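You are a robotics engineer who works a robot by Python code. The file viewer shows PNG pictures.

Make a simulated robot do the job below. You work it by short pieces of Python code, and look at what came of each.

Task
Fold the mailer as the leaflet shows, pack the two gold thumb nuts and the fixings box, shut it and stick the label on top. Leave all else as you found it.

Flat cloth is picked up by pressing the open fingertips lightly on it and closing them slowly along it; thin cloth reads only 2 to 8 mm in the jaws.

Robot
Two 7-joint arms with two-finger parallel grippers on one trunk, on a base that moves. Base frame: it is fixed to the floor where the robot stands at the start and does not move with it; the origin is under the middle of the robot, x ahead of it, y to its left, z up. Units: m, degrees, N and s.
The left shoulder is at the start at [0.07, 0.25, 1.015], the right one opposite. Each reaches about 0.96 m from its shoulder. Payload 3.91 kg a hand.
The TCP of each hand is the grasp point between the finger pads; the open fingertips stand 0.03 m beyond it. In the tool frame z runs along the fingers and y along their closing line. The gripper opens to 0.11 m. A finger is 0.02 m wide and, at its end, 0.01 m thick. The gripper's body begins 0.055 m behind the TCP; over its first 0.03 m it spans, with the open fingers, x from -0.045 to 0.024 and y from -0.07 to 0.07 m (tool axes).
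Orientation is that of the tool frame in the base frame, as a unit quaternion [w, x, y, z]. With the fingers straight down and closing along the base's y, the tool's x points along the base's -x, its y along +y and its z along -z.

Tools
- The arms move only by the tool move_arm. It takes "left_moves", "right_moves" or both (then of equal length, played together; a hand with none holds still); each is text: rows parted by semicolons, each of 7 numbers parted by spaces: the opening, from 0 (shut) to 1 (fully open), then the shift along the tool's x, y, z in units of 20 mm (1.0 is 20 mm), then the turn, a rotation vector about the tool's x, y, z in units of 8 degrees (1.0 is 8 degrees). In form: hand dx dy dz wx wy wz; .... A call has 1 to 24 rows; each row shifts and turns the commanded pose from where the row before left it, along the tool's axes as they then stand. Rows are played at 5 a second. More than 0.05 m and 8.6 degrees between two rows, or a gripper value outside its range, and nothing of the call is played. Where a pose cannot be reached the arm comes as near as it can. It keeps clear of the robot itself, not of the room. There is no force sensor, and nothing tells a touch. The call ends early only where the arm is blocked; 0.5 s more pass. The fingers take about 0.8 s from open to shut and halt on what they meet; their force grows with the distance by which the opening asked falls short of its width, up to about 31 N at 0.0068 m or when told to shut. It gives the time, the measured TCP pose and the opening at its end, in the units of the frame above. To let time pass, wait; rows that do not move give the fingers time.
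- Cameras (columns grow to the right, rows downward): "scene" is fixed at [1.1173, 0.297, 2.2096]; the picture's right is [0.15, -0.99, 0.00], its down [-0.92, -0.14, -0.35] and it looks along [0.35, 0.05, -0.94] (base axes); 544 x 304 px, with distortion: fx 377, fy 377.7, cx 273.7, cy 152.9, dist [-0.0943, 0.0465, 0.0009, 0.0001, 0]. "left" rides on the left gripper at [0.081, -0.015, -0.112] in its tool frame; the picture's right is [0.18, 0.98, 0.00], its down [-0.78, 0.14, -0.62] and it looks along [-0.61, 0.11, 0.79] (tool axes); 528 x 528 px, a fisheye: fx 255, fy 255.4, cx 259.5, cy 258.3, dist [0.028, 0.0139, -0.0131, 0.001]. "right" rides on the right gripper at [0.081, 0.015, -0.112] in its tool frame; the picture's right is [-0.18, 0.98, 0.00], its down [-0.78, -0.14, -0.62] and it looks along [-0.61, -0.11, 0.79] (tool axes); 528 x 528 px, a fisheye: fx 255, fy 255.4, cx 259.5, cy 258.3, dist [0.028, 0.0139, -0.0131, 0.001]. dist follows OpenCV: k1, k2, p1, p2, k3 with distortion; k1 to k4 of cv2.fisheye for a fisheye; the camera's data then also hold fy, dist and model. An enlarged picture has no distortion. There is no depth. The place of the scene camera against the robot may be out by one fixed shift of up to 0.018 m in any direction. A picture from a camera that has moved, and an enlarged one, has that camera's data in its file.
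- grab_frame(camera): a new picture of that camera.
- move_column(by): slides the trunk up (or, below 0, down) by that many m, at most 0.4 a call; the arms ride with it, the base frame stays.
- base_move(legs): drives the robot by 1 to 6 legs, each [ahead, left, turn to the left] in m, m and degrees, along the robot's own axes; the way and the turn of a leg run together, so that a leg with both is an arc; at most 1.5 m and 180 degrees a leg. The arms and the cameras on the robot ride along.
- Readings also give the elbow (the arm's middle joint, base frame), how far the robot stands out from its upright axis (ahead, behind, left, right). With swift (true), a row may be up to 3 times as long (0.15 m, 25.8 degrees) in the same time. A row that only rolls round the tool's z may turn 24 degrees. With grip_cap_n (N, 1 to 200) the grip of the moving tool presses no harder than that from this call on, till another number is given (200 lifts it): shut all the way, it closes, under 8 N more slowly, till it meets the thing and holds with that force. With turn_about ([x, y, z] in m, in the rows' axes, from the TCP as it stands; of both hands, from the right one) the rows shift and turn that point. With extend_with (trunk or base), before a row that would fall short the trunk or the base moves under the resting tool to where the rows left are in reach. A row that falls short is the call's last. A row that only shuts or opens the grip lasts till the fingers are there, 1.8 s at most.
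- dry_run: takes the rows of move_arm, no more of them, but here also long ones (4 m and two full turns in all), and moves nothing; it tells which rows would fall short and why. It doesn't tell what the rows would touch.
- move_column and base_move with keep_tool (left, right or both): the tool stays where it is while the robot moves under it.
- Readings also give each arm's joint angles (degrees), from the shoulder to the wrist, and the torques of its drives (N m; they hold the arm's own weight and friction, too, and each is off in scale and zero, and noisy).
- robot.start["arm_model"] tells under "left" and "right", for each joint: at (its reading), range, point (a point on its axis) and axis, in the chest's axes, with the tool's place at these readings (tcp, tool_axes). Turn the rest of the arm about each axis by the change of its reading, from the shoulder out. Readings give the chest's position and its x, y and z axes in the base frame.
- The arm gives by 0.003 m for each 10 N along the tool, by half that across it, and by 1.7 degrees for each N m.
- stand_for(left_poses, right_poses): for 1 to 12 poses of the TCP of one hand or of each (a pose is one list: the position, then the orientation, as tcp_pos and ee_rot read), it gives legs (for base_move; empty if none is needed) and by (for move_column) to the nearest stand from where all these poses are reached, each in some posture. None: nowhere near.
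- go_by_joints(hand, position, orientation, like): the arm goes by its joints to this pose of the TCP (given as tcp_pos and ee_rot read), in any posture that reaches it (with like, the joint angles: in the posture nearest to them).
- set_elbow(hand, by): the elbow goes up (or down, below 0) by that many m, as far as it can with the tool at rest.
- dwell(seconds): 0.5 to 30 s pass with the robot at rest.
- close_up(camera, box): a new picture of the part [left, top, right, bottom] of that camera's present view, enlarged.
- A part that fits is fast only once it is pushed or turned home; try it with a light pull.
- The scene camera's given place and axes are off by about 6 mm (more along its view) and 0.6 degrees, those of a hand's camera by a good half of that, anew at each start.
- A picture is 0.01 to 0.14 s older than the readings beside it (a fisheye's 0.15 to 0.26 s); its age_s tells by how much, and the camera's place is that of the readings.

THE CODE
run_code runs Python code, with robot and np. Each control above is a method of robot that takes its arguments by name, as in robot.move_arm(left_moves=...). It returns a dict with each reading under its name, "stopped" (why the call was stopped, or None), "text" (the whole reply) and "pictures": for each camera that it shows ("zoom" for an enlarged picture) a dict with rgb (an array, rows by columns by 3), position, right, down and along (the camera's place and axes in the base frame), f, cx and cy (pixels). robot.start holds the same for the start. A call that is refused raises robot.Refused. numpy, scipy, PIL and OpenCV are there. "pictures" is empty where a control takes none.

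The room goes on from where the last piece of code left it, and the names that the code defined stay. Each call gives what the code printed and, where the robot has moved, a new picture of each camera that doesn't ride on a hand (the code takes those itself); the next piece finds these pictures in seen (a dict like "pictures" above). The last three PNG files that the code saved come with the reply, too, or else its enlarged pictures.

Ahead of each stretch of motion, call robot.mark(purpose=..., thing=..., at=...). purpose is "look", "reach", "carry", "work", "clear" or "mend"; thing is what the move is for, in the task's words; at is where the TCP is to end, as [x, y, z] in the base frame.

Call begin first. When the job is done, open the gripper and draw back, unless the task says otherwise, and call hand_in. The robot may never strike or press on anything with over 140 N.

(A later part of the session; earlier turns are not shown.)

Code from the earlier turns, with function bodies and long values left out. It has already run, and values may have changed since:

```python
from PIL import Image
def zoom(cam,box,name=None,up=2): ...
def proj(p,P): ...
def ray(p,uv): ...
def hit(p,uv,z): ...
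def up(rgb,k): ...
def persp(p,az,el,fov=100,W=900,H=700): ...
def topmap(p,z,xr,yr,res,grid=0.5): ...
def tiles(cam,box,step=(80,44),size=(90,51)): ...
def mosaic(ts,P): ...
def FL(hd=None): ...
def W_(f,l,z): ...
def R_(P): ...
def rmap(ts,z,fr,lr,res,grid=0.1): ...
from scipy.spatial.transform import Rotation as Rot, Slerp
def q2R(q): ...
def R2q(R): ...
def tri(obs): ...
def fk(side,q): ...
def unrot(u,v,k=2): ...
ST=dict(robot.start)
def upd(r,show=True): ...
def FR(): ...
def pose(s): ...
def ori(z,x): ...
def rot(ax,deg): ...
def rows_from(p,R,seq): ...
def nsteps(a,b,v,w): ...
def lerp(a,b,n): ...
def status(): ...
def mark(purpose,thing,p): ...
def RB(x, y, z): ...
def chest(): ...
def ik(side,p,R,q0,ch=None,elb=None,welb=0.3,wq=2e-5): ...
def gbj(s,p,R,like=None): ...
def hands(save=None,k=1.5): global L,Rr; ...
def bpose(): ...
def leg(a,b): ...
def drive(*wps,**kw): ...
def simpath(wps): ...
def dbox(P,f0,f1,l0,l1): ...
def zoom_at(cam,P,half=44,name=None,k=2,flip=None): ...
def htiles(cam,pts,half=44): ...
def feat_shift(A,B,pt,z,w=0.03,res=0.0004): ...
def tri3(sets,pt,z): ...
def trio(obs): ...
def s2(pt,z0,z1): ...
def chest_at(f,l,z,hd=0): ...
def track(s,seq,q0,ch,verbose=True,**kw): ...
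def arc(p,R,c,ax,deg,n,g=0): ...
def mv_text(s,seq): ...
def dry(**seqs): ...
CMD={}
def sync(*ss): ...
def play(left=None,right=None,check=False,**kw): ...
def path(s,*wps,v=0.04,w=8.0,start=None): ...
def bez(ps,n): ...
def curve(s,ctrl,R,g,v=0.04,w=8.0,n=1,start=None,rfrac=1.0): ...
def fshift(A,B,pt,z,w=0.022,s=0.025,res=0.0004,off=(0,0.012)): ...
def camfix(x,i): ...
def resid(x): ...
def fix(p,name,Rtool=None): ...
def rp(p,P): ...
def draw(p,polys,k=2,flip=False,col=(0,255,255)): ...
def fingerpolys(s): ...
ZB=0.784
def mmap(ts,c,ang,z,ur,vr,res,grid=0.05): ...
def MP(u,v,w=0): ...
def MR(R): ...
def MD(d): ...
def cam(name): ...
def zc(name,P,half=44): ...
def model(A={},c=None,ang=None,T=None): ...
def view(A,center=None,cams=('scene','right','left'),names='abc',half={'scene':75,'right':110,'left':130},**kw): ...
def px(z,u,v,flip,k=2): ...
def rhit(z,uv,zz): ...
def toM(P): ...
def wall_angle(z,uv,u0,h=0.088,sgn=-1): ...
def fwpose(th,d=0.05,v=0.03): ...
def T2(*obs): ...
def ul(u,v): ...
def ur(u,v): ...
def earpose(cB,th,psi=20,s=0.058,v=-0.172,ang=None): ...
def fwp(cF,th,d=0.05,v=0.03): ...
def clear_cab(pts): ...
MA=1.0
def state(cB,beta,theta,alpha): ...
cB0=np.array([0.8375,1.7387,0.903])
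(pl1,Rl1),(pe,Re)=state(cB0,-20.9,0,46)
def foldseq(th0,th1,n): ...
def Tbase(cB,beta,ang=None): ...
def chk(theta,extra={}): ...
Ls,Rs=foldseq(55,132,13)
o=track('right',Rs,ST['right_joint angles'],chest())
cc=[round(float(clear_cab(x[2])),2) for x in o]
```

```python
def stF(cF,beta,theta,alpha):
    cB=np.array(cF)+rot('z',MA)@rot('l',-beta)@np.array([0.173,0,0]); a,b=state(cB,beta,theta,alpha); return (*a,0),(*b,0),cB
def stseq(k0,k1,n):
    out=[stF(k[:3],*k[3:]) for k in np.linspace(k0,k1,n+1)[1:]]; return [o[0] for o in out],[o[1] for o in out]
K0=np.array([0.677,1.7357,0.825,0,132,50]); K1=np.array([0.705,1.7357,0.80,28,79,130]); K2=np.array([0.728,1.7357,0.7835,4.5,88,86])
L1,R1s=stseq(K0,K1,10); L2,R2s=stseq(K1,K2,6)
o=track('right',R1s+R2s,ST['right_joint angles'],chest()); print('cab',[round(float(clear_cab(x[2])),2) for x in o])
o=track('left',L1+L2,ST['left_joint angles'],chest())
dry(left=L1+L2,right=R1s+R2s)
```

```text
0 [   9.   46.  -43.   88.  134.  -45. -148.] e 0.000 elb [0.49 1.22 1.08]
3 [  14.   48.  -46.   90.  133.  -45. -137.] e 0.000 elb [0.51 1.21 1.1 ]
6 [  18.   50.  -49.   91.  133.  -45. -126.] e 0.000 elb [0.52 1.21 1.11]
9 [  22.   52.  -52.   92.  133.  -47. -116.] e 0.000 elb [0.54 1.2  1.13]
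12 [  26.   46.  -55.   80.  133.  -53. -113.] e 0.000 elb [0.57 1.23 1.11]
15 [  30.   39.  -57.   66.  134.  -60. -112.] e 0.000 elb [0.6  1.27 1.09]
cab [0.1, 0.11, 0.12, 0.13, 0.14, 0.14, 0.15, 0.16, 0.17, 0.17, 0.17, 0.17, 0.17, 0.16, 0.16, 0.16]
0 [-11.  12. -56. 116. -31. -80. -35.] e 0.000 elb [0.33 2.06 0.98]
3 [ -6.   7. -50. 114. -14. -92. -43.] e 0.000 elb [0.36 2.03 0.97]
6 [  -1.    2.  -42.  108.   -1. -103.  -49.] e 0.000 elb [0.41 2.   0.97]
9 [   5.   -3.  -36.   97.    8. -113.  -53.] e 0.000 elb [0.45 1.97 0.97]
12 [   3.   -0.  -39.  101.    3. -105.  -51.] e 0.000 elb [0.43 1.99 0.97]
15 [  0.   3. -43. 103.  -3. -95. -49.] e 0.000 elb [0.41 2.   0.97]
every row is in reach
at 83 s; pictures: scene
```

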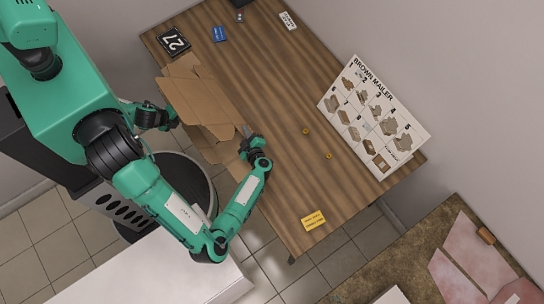

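```python
mark('work','mailer front wall',L1[-1][0])
ok=play(left=L1,right=R1s)
up(zoom_at('scene',[0.8,1.72,0.88],half=90)['rgb'],2).save('c.png')
if ok:
    mark('carry','mailer',L2[-1][0])
    play(left=L2,right=R2s)
    mark('clear','mailer back ear',CMD['right'][0])
    play(right=[(*CMD['right'][:2],0.6)])
MC=np.array([0.728+0.0865+0.001,1.7357+0.0015+0.003]); MA=1.0
m=list(model({'F':86,'B':90}).values())
zs_=zc('scene',MP(0.03,-0.02,0.1),90); Image.fromarray(draw(zs_,m,2)).save('a.png')
Image.fromarray(np.hstack([draw(cam(c),m,1.5,True) for c in('left','right')])).save('h.png')
```

```text
left at [0.7156 1.7654 0.8499] err mm [ 0.7 -0.5 -0. ] deg [-0.9 -0.7  0.1] w 0.0025 elb [0.45 1.97 0.97] q [4, -3, -36, 99, 8, -112, -53]
  right at [0.8435 1.5659 0.9365] err mm [-0.2 -0.2 -0.2] deg [-0.5 -0.6 -0.1] w 0.0023 elb [0.54 1.2  1.13] q [21, 52, -52, 94, 132, -46, -116]
  left at [0.7209 1.7668 0.8349] err mm [0.8 1.3 0.9] deg [-0.5  0.  -0.2] w 0.0025 elb [0.41 2.01 0.96] q [0, 3, -43, 104, -3, -95, -49]
  right at [0.8999 1.5654 0.8542] err mm [-1.  -1.3 -0.8] deg [-0.4 -0.2  0.1] w 0.0023 elb [0.6  1.26 1.1 ] q [29, 40, -56, 67, 133, -60, -112]
  right at [0.8988 1.5669 0.8538] err mm [-2.1  0.2 -1.2] deg [ 0.1 -0.1  0.1] w 0.0658 elb [0.59 1.26 1.09] q [29, 39, -56, 67, 133, -60, -112]
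at 88 s; pictures: scene, c.png, a.png, h.png
```

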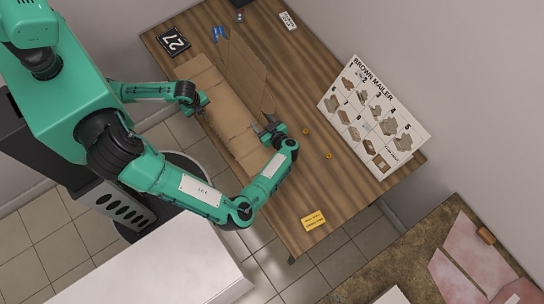

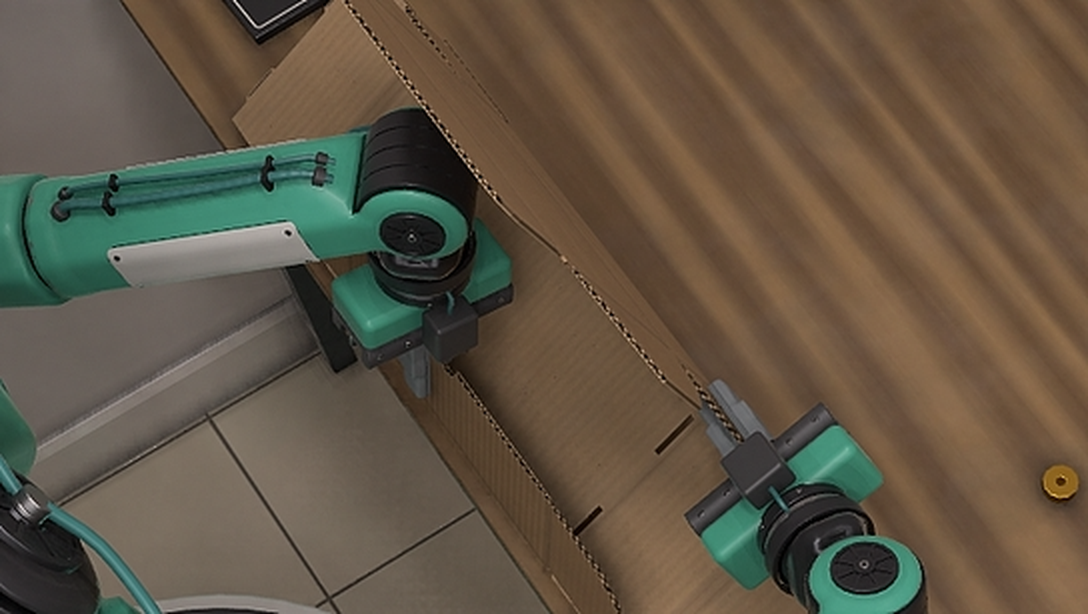

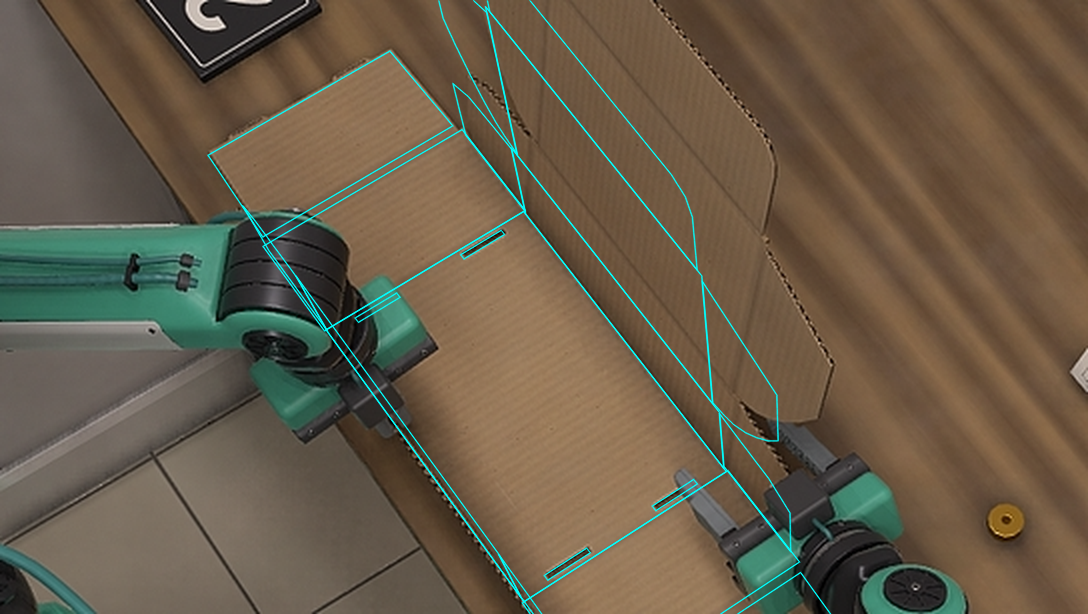

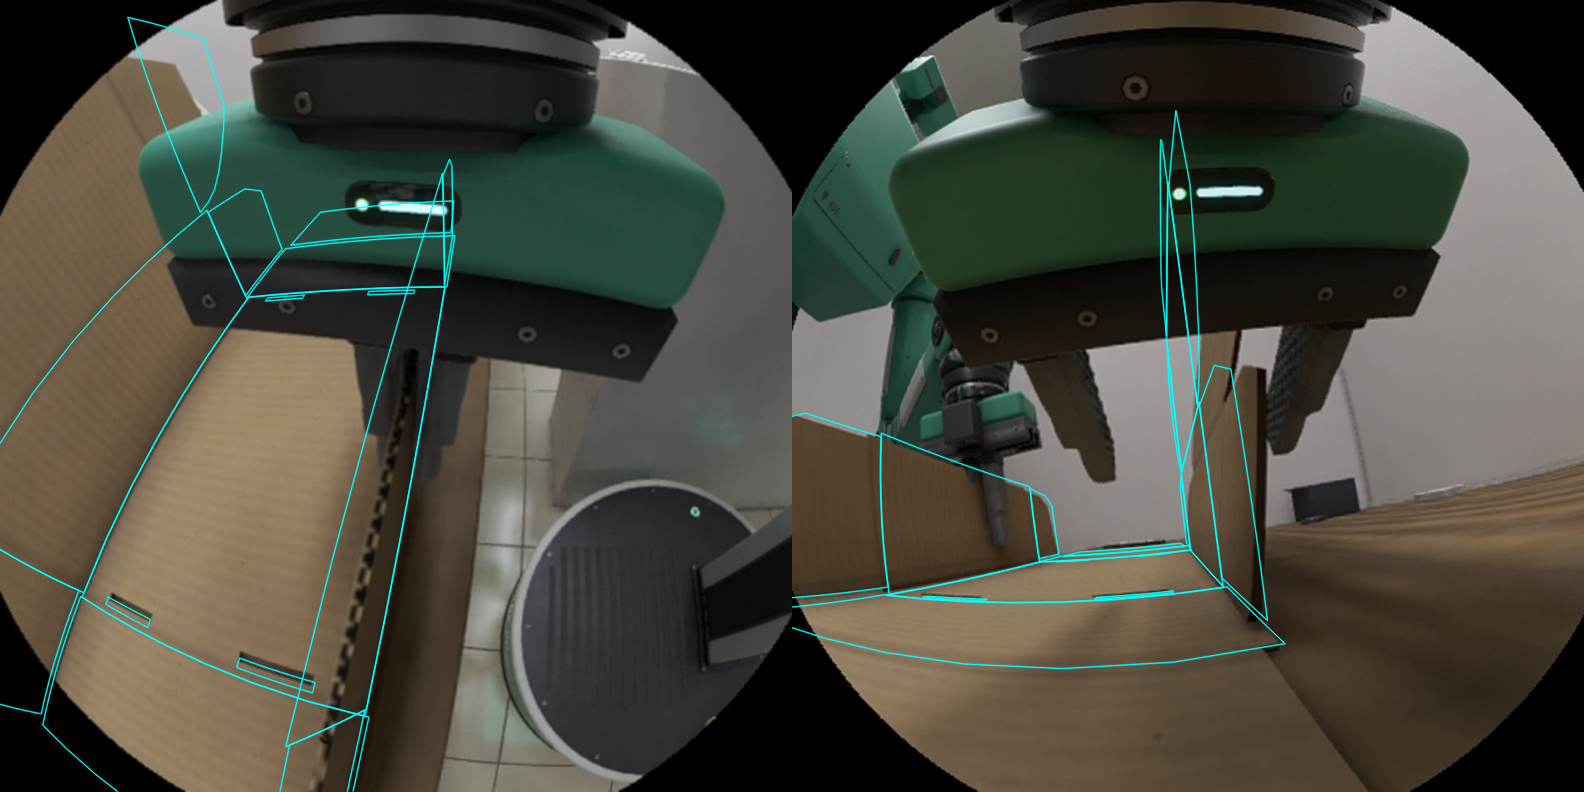

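```python
print('lid crease',wall_angle(zs_,px(zs_,741,402,False),0.0865,0.088,1))
print('tuck crease',wall_angle(zs_,px(zs_,763,236,False),0.0865,0.2575,1))
print('tuck top',wall_angle(zs_,px(zs_,700,55,False),0.0865,0.3375,1))
for uv in[(676,494),(568,561),(483,242)]: print(toM(rhit(zs_,px(zs_,*uv,False),ZB)).round(4))
```

```text
lid crease (np.float64(78.85976990855055), np.float64(-0.13199461301889603))
tuck crease (np.float64(79.19478678952599), np.float64(-0.11910641158282753))
tuck top (np.float64(79.22448748868473), np.float64(-0.03546445570301893))
[ 0.0469 -0.1278  0.0015]
[-0.0444 -0.1263  0.0015]
[0.0472 0.1269 0.0015]
at 88 s; pictures: none, as the robot has not moved
```

```python
MC=MC+np.array([0.001,-0.0003]); MA=0.75
def earpush(sv,su,phi,th,gam=35,op=0.066,rho=0.055,h=0.04,gap=0.0,camdown=True):
    """sv:+1 left/-1 right side; su:+1 back/-1 front ear"""
    g=np.radians(gam); z=np.array([0,-sv*np.cos(g),-np.sin(g)]); R=ori(z,[0,0,-1] if camdown else [0,0,1])
    Rw_=rot('l',-su*th); ph=np.radians(phi)
    e=Rw_@np.array([0,sv*np.cos(ph),np.sin(ph)]); n=Rw_@np.array([0,sv*np.sin(ph),-np.cos(ph)])   # along ear, outer normal
    c=np.array([su*0.0865,sv*0.13,0])+Rw_@np.array([su*h,0,0])+rho*e+(0.0015+gap)*n
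    upx=np.array([0,-sv*np.sin(g),np.cos(g)])
    k=np.clip((phi-75)/40,0,1)
    tcp=c-0.029*z-0.009*upx-su*np.array([op/2+0.007*k,0,0])
    return MP(*tcp),MR(R),op/0.11
s0=path('right',earpush(-1,1,0,79,gap=0.004),v=0.03)
s1=[earpush(-1,1,ph,79+8*min(1,ph/25)) for ph in np.linspace(8,140,12)]
o=track('right',s0+s1,ST['right_joint angles'],chest()); print('cab',[round(float(clear_cab(x[2])),2) for x in o])
mark('work','mailer back ear',s1[-1][0])
play(right=s0+s1)
def look(A,c=None,half=90,cams=('left','right')):
    global zs_,HL,HR
    m=list(model(A).values()) if A is not None else []
    zs_=zc('scene',MP(0,0,0.06) if c is None else c,half); Image.fromarray(draw(zs_,m,2)).save('a.png')
    HL,HR=cam('left'),cam('right')
    Image.fromarray(np.hstack([draw(p,m,1.5,True) for p in(HL,HR)])).save('h.png')
look({'F':82,'B':87,'Br':140})
```

```text
0 [  31.   42.  -59.   69.  128.  -57. -106.] e 0.000 elb [0.59 1.25 1.11]
3 [ 30.  47. -63.  77. 122. -51. -99.] e 0.000 elb [0.58 1.22 1.12]
6 [ 28.  49. -65.  83. 120. -46. -97.] e 0.000 elb [0.56 1.21 1.13]
9 [ 28.  48. -67.  87. 117. -42. -92.] e 0.000 elb [0.57 1.22 1.12]
12 [ 30.  45. -69.  86. 114. -40. -89.] e 0.000 elb [0.58 1.24 1.11]
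13 [ 31.  43. -69.  85. 114. -41. -88.] e 0.000 elb [0.59 1.24 1.11]
cab [0.17, 0.19, 0.18, 0.18, 0.18, 0.17, 0.17, 0.17, 0.17, 0.17, 0.17, 0.17, 0.17, 0.17]
  right at [0.8287 1.623  0.8335] err mm [-1.5  0.6 -0.1] deg [ 0.  -0.   0.1] w 0.0658 elb [0.59 1.24 1.11] q [31, 44, -70, 86, 114, -40, -88]
at 91 s; pictures: scene, a.png, h.png
```

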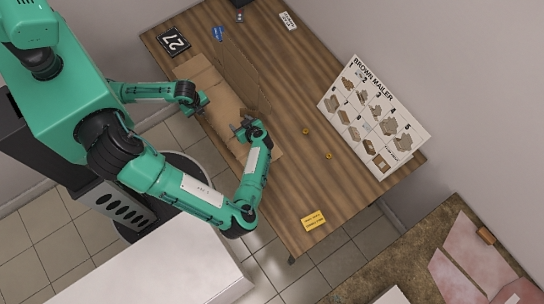

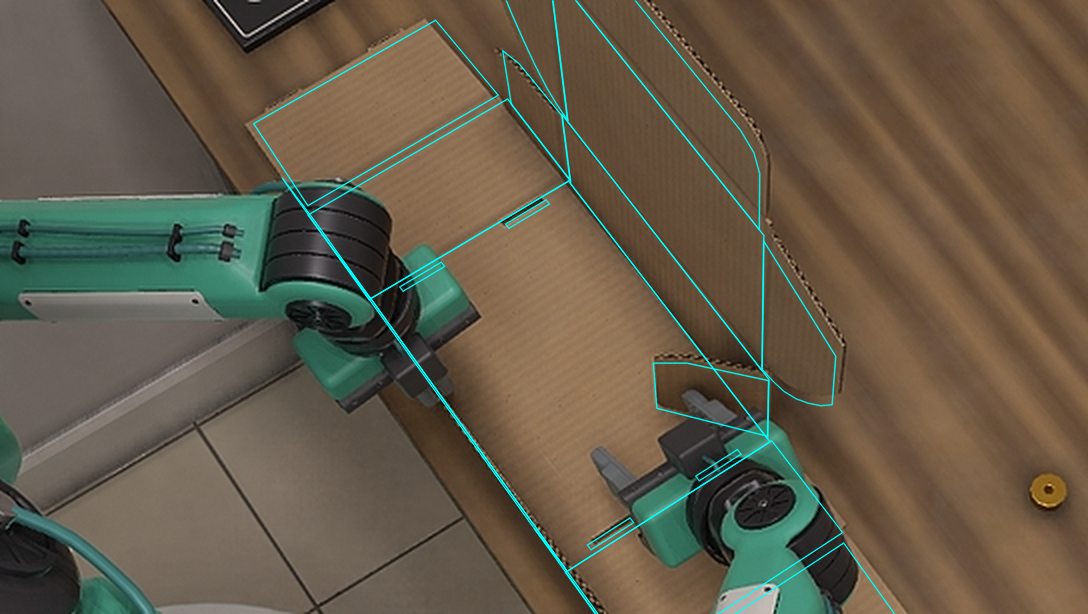

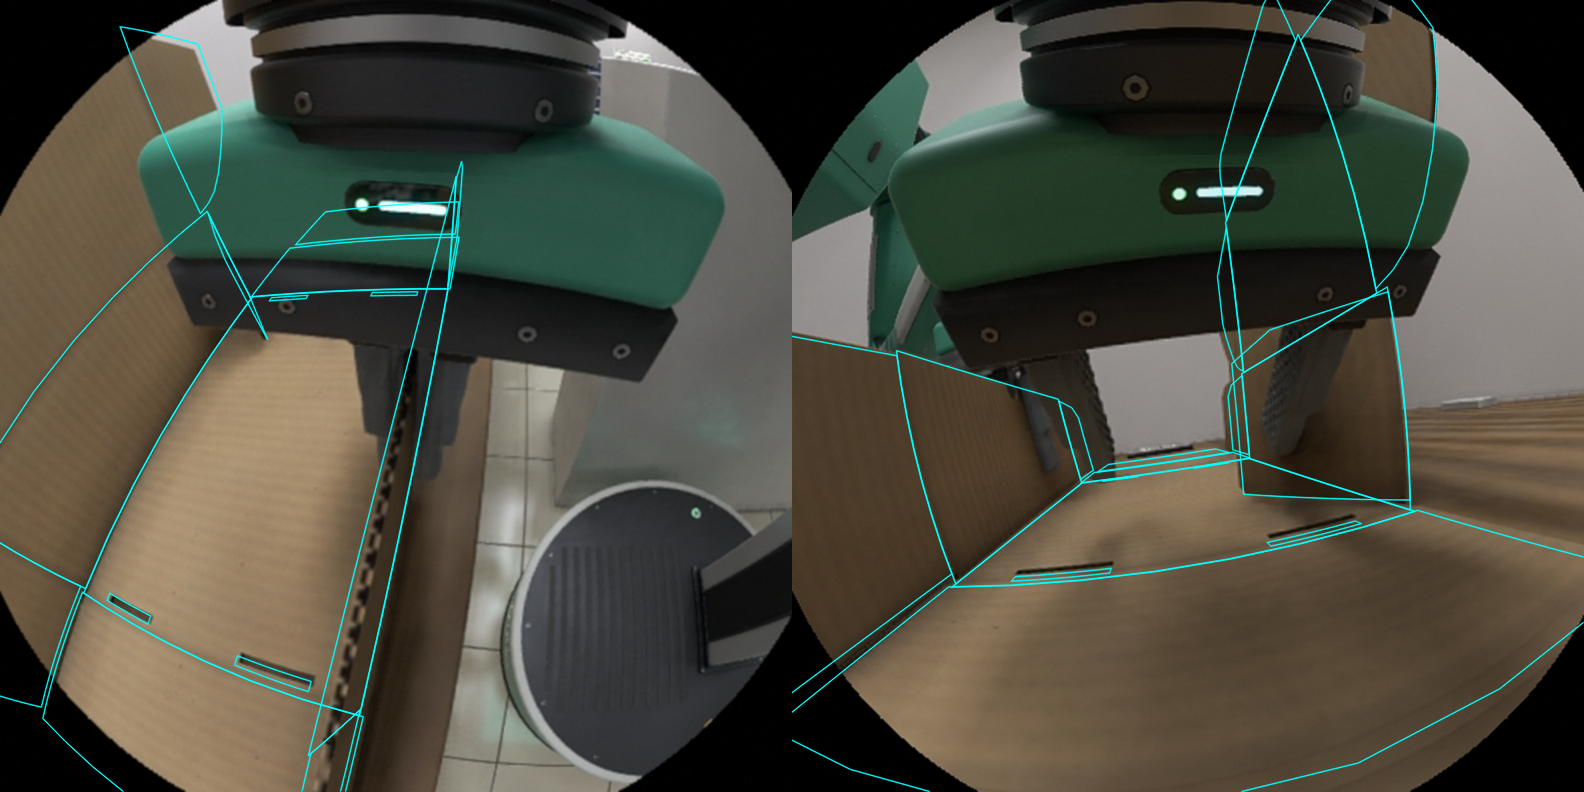

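```python
pA,RA,gA=earpush(-1,-1,0,82,gap=0.006)
print(toM(pA))
pA_out=pA+MD([0,-0.045,0.005])
cur=toM(CMD['right'][0])
mark('reach','mailer front ear',pA)
s0=curve('right',[MP(cur[0]-0.01,-0.27,0.055),MP(-0.03,-0.275,0.055),pA_out],RA,gA,v=0.035)
for x in s0: print(toM(x[0]).round(3),end=' ')
play(right=s0)
look({'F':82,'B':80,'Br':90})
```

```text
[-0.06649393 -0.2139176   0.04782827]
[ 0.009 -0.15   0.052] [ 0.005 -0.182  0.053] [-0.001 -0.213  0.053] [-0.012 -0.243  0.054] [-0.035 -0.264  0.054] [-0.066 -0.259  0.053]   right at [0.7535 1.4803 0.8342] err mm [ 0.1  0.2 -1.1] deg [ 0.  -0.1  0.3] w 0.0658 elb [0.5  1.17 1.17] q [17, 60, -61, 92, 127, -44, -106]
at 93 s; pictures: scene, a.png, h.png
```

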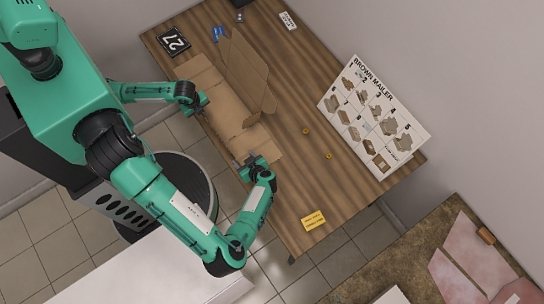

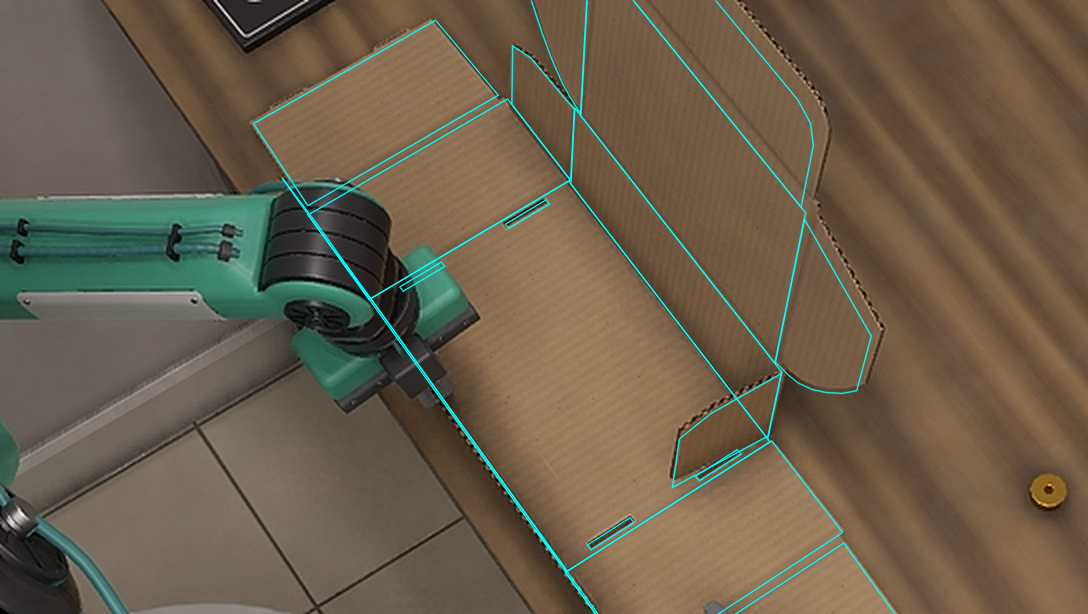

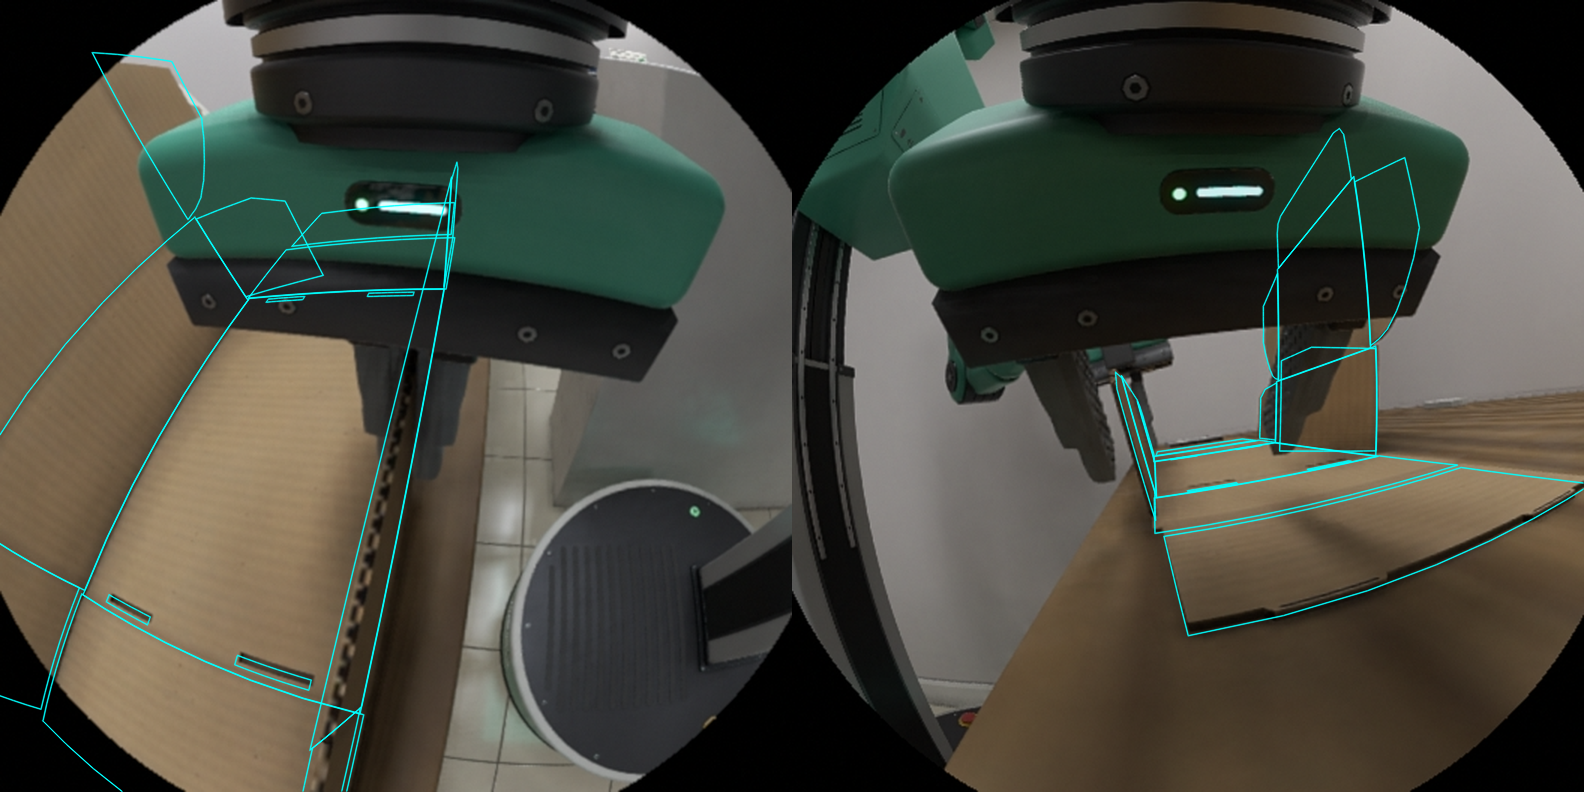

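```python
s0=path('right',(pA,RA,gA),v=0.03)
s1=[earpush(-1,-1,ph,82) for ph in np.linspace(8,141,12)]
mark('work','mailer front ear',s1[-1][0])
play(right=s0+s1)
look({'F':82,'B':79,'Br':120,'Fr':141})
```

```text
right at [0.8005 1.6191 0.836 ] err mm [-0.9 -3.5 -0.4] deg [-0.3 -0.2  0.3] w 0.0654 elb [0.57 1.23 1.12] q [29, 47, -70, 91, 112, -38, -86]
at 96 s; pictures: scene, a.png, h.png
```

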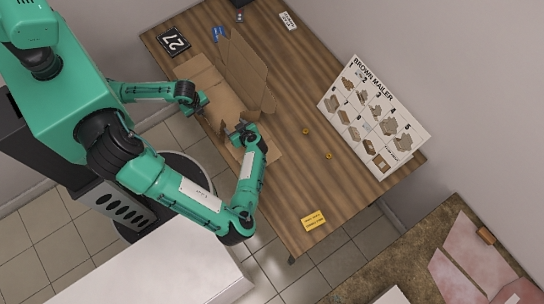

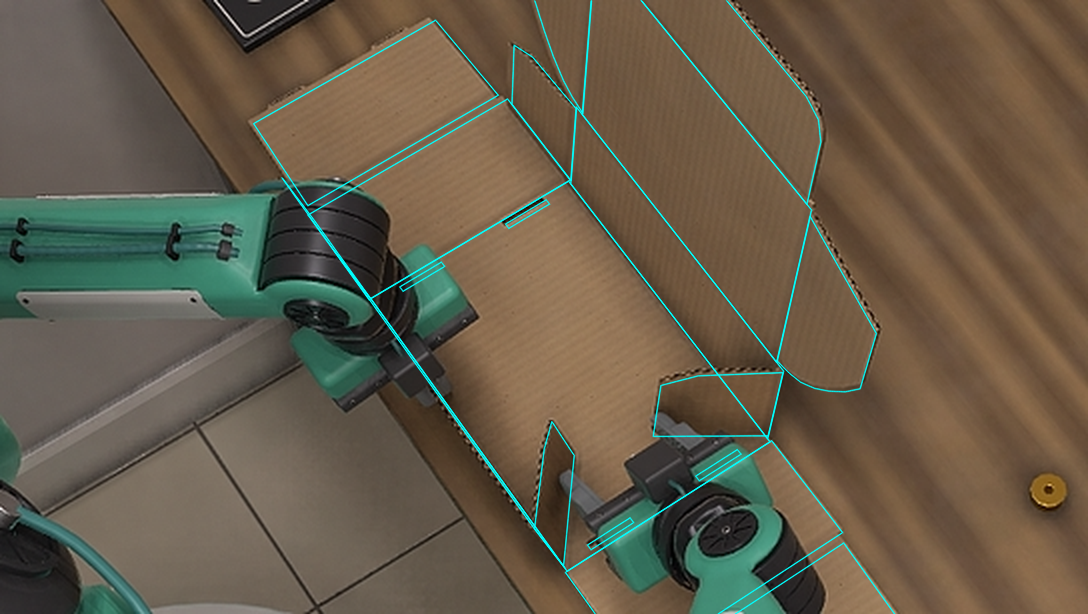

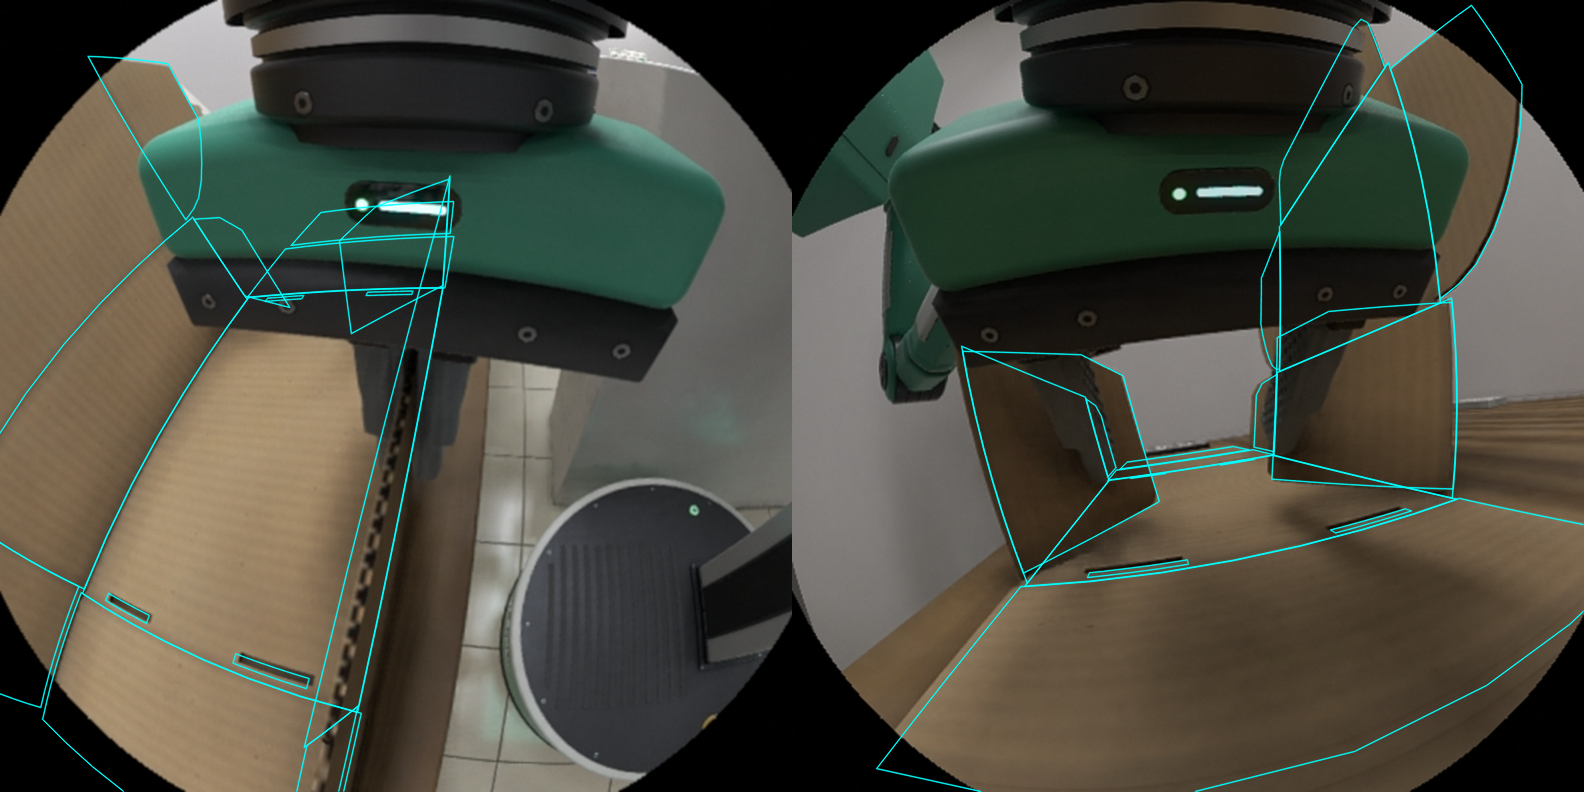

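```python
def fwR(th,d=0.052,v=-0.045):
    Rr0=rot(MD([0,1,0]),th); return MP(-0.0865,v,0.001)+Rr0@MD([-d,0,0]),Rr0@MR(ori([1,0,0],[0,-1,0]))
pH,RH=fwR(86)
cur=toM(CMD['right'][0]); Rc=CMD['right'][1]
sr=curve('right',[MP(cur[0],-0.19,0.07),MP(-0.02,-0.19,0.15),MP(-0.06,-0.12,0.15)],Rc@Rot.from_rotvec(Rot.from_matrix(Rc.T@RH).as_rotvec()*0.7).as_matrix(),0.45,v=0.03)
sr+=curve('right',[MP(-0.09,-0.05,0.15),MP(-0.09,-0.045,0.13),pH],RH,0.4,v=0.03,start=sr[-1])
pA,RA,gA=earpush(1,-1,0,86,gap=0.008)
sl=[(CMD['left'][0],CMD['left'][1],0.3),(CMD['left'][0]+[0,0,0.005],CMD['left'][1],0.6)]
sl+=curve('left',[MP(-0.092,0.06,0.10),MP(-0.08,0.18,0.10),pA],RA,gA,start=sl[-1],v=0.03,n=8)
print(len(sl),len(sr))
o=track('left',sl+[earpush(1,-1,ph,86) for ph in (45,90,141)]+[earpush(1,1,0,79)],ST['left_joint angles'],chest())
o=track('right',sr,ST['right_joint angles'],chest()); print('cab',[round(float(clear_cab(x[2])),2) for x in o])
dry(left=sl+[sl[-1]]*(len(sr)-len(sl)),right=sr)
```

```text
10 12
0 [  0.   3. -43. 103.  -3. -95. -49.] e 0.000 elb [0.41 2.   0.97]
3 [ -3.   8. -32. 112.  14. -92. -56.] e 0.000 elb [0.39 2.04 0.97]
6 [ -7.  15. -15. 111.  45. -86. -71.] e 0.000 elb [0.37 2.1  0.98]
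9 [ -5.  16.  -3.  93.  71. -86. -92.] e 0.000 elb [0.38 2.11 0.98]
12 [  2.   9. -10.  88.  64. -83. -86.] e 0.000 elb [0.43 2.06 0.97]
13 [ 14.  14.  -6.  71.  70. -87. -95.] e 0.000 elb [0.51 2.1  0.99]
0 [ 32.  50. -73.  95. 104. -37. -77.] e 0.000 elb [0.58 1.21 1.14]
3 [ 41.  56. -77. 112.  71. -49. -39.] e 0.000 elb [0.59 1.18 1.19]
6 [ 44.  44. -81. 120.  51. -72. -14.] e 0.000 elb [0.64 1.24 1.15]
9 [ 43.  33. -86. 114.  42. -81.  -6.] e 0.000 elb [0.66 1.31 1.11]
11 [ 41.  29. -89. 107.  38. -81.  -6.] e 0.000 elb [0.66 1.33 1.09]
cab [0.19, 0.21, 0.23, 0.24, 0.25, 0.24, 0.24, 0.23, 0.23, 0.22, 0.21, 0.2]
every row is in reach
at 96 s; pictures: scene
```

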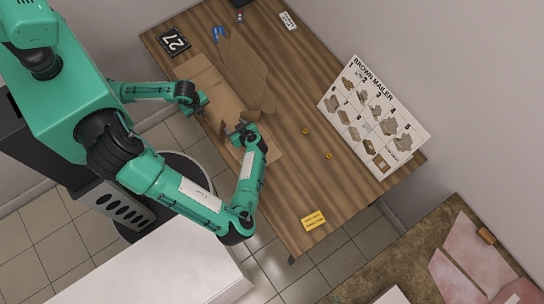

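```python
mark('reach','mailer front wall and left front ear',pH)
play(left=sl,right=sr)
look({'F':86,'B':79,'Br':93,'Fr':93})
```

```text
left at [0.7486 1.9529 0.8292] err mm [ 0.6 -0.1 -1.8] deg [-0.1 -0.3 -0.1] w 0.066 elb [0.38 2.12 0.99] q [-5, 18, -4, 93, 73, -84, -92]
  right at [0.7257 1.6954 0.8354] err mm [-1.3  1.7  0. ] deg [ 0.1 -0.  -0. ] w 0.0445 elb [0.67 1.33 1.11] q [44, 29, -94, 107, 39, -79, -3]
at 100 s; pictures: scene, a.png, h.png
```

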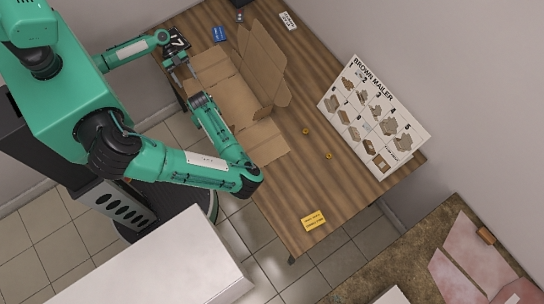

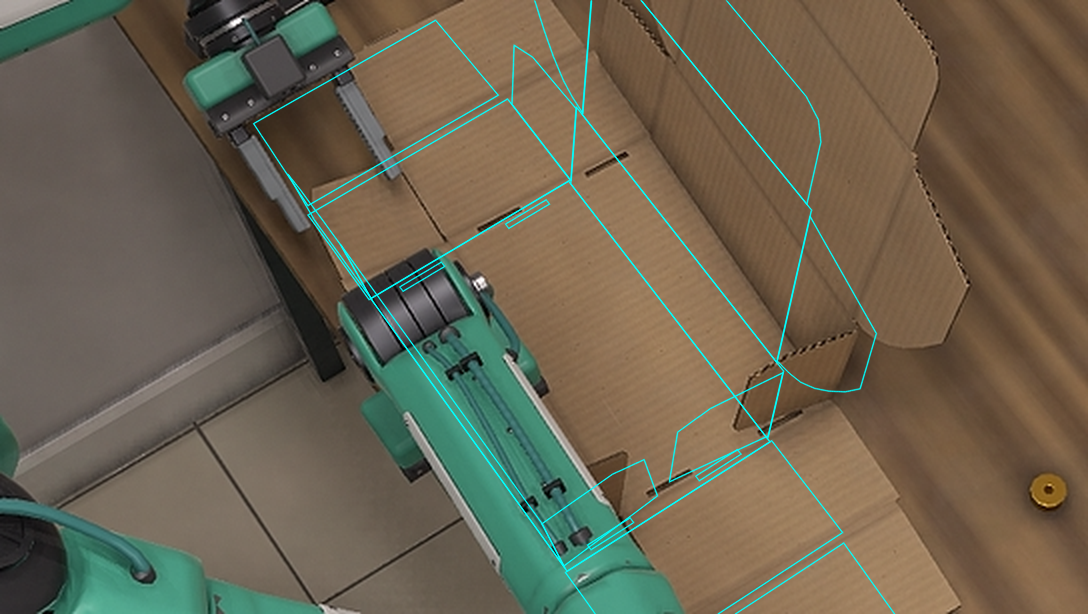

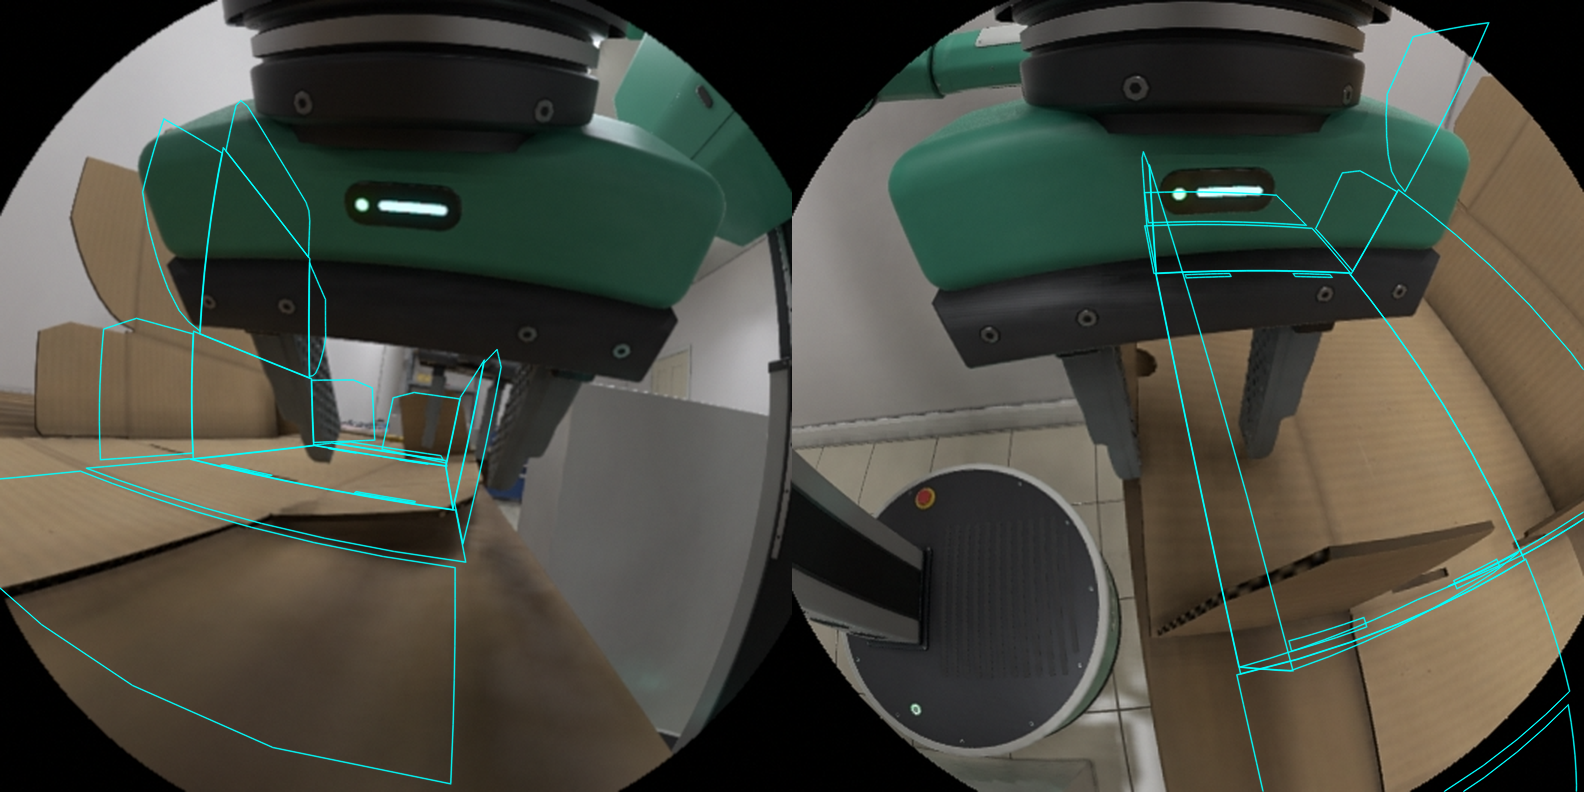

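```python
def fitM(z,slots):
    P=np.array([rhit(z,px(z,*uv,False),ZB)[:2] for uv in slots.values()]); Q=np.array([[su*0.046,sv*0.1267] for su,sv in slots])
    pc,qc=P.mean(0),Q.mean(0); Hh=(Q-qc).T@(P-pc); a=np.arctan2(Hh[0,1]-Hh[1,0],Hh[0,0]+Hh[1,1])
    R2=rot('z',np.degrees(a))[:2,:2]; c=pc-R2@qc
    print('MC',c.round(4),'MA',round(np.degrees(a),2),'res',np.abs(Q@R2.T+c-P).max().round(4)); return c,np.degrees(a)
MCold=MC.copy()
MC,MA=fitM(zs_,{(1,1):(607,163),(-1,1):(499,218),(-1,-1):(669,482),(1,-1):(780,422)})
print(MC-MCold, toM(pose('right')[0]), toM(pose('left')[0]))
look({'F':15,'B':76,'Br':93,'Fr':93})
```

```text
MC [0.8804 1.7454] MA -3.16 res 0.0005
[0.06388674 0.00547031] [-0.15168265 -0.0584164   0.0529    ] [-0.14305102  0.19992536  0.0467    ]
at 100 s; pictures: a.png, h.png
```

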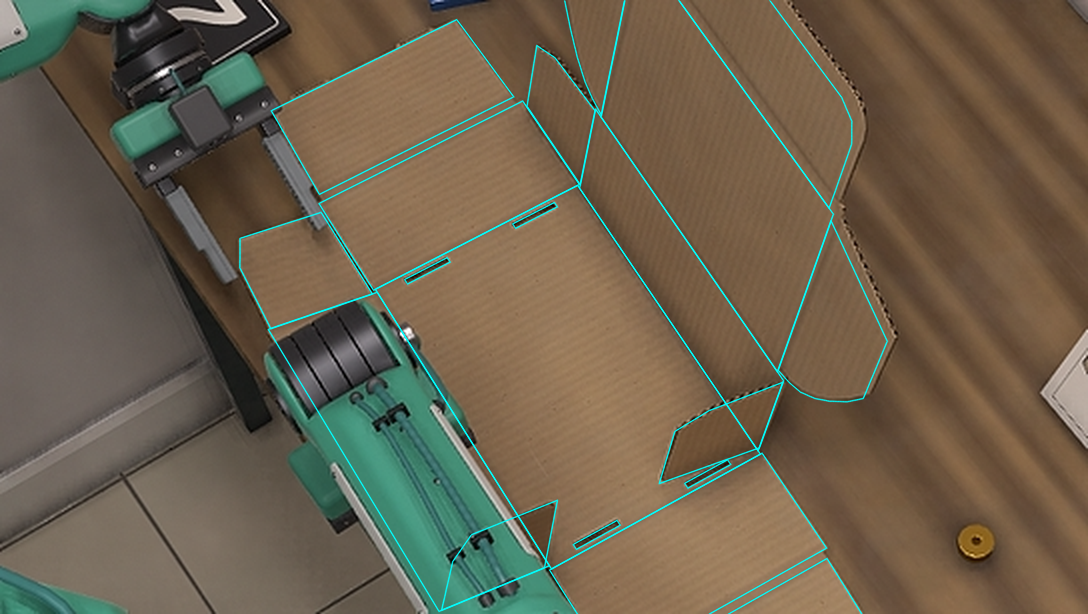

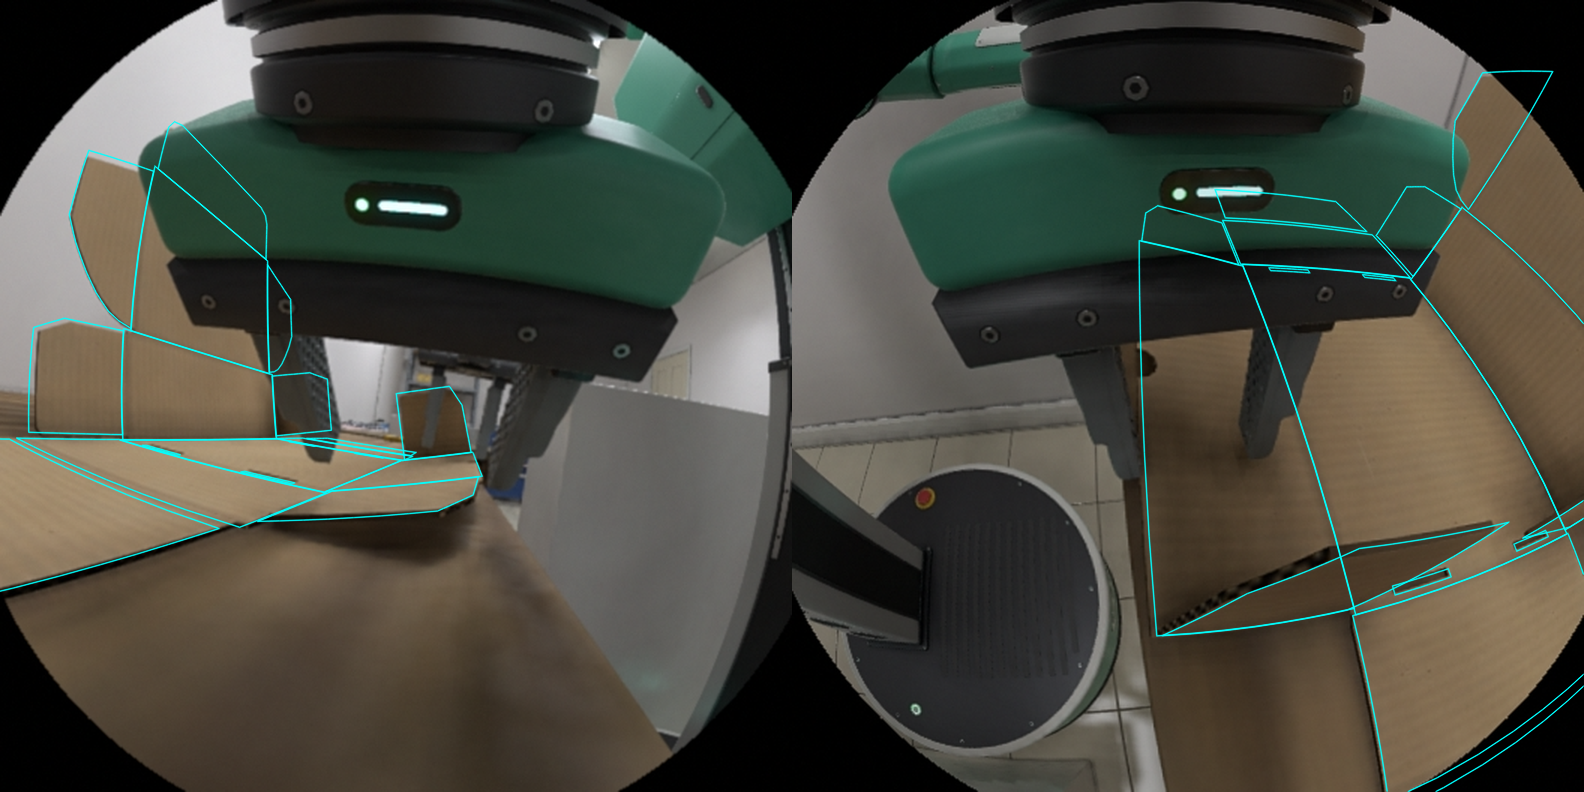

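```python
Rr1=MR(ori([0.15,0,-1],[0,-1,0]))
sr=path('right',(MP(-0.15,-0.057,0.062),None,0.75,2),(MP(-0.112,-0.05,0.095),Rr1,0.95,4),v=0.02)
pA,RA,gA=earpush(1,-1,0,75,gap=0.012,op=0.075)
sl=path('left',(MP(-0.135,0.262,0.06),RA,gA,3),(pA+MD([-0.01,0.05,0.005]),RA,gA,3))
mark('mend','mailer front wall',sr[-1][0])
play(left=sl,right=sr)
look({'F':60,'B':76,'Br':93,'Fr':93})
```

```text
left at [0.813  2.0127 0.8323] err mm [ 0.3 -0.7  0.4] deg [-0.1 -0.1 -0.1] w 0.0752 elb [0.45 2.15 1.  ] q [6, 21, -4, 79, 77, -91, -98]
  right at [0.7654 1.7021 0.8755] err mm [-0.4  0.5 -2. ] deg [0.1 0.2 0.4] w 0.1041 elb [0.69 1.34 1.12] q [48, 28, -91, 109, 39, -83, 0]
at 102 s; pictures: scene, a.png, h.png
```

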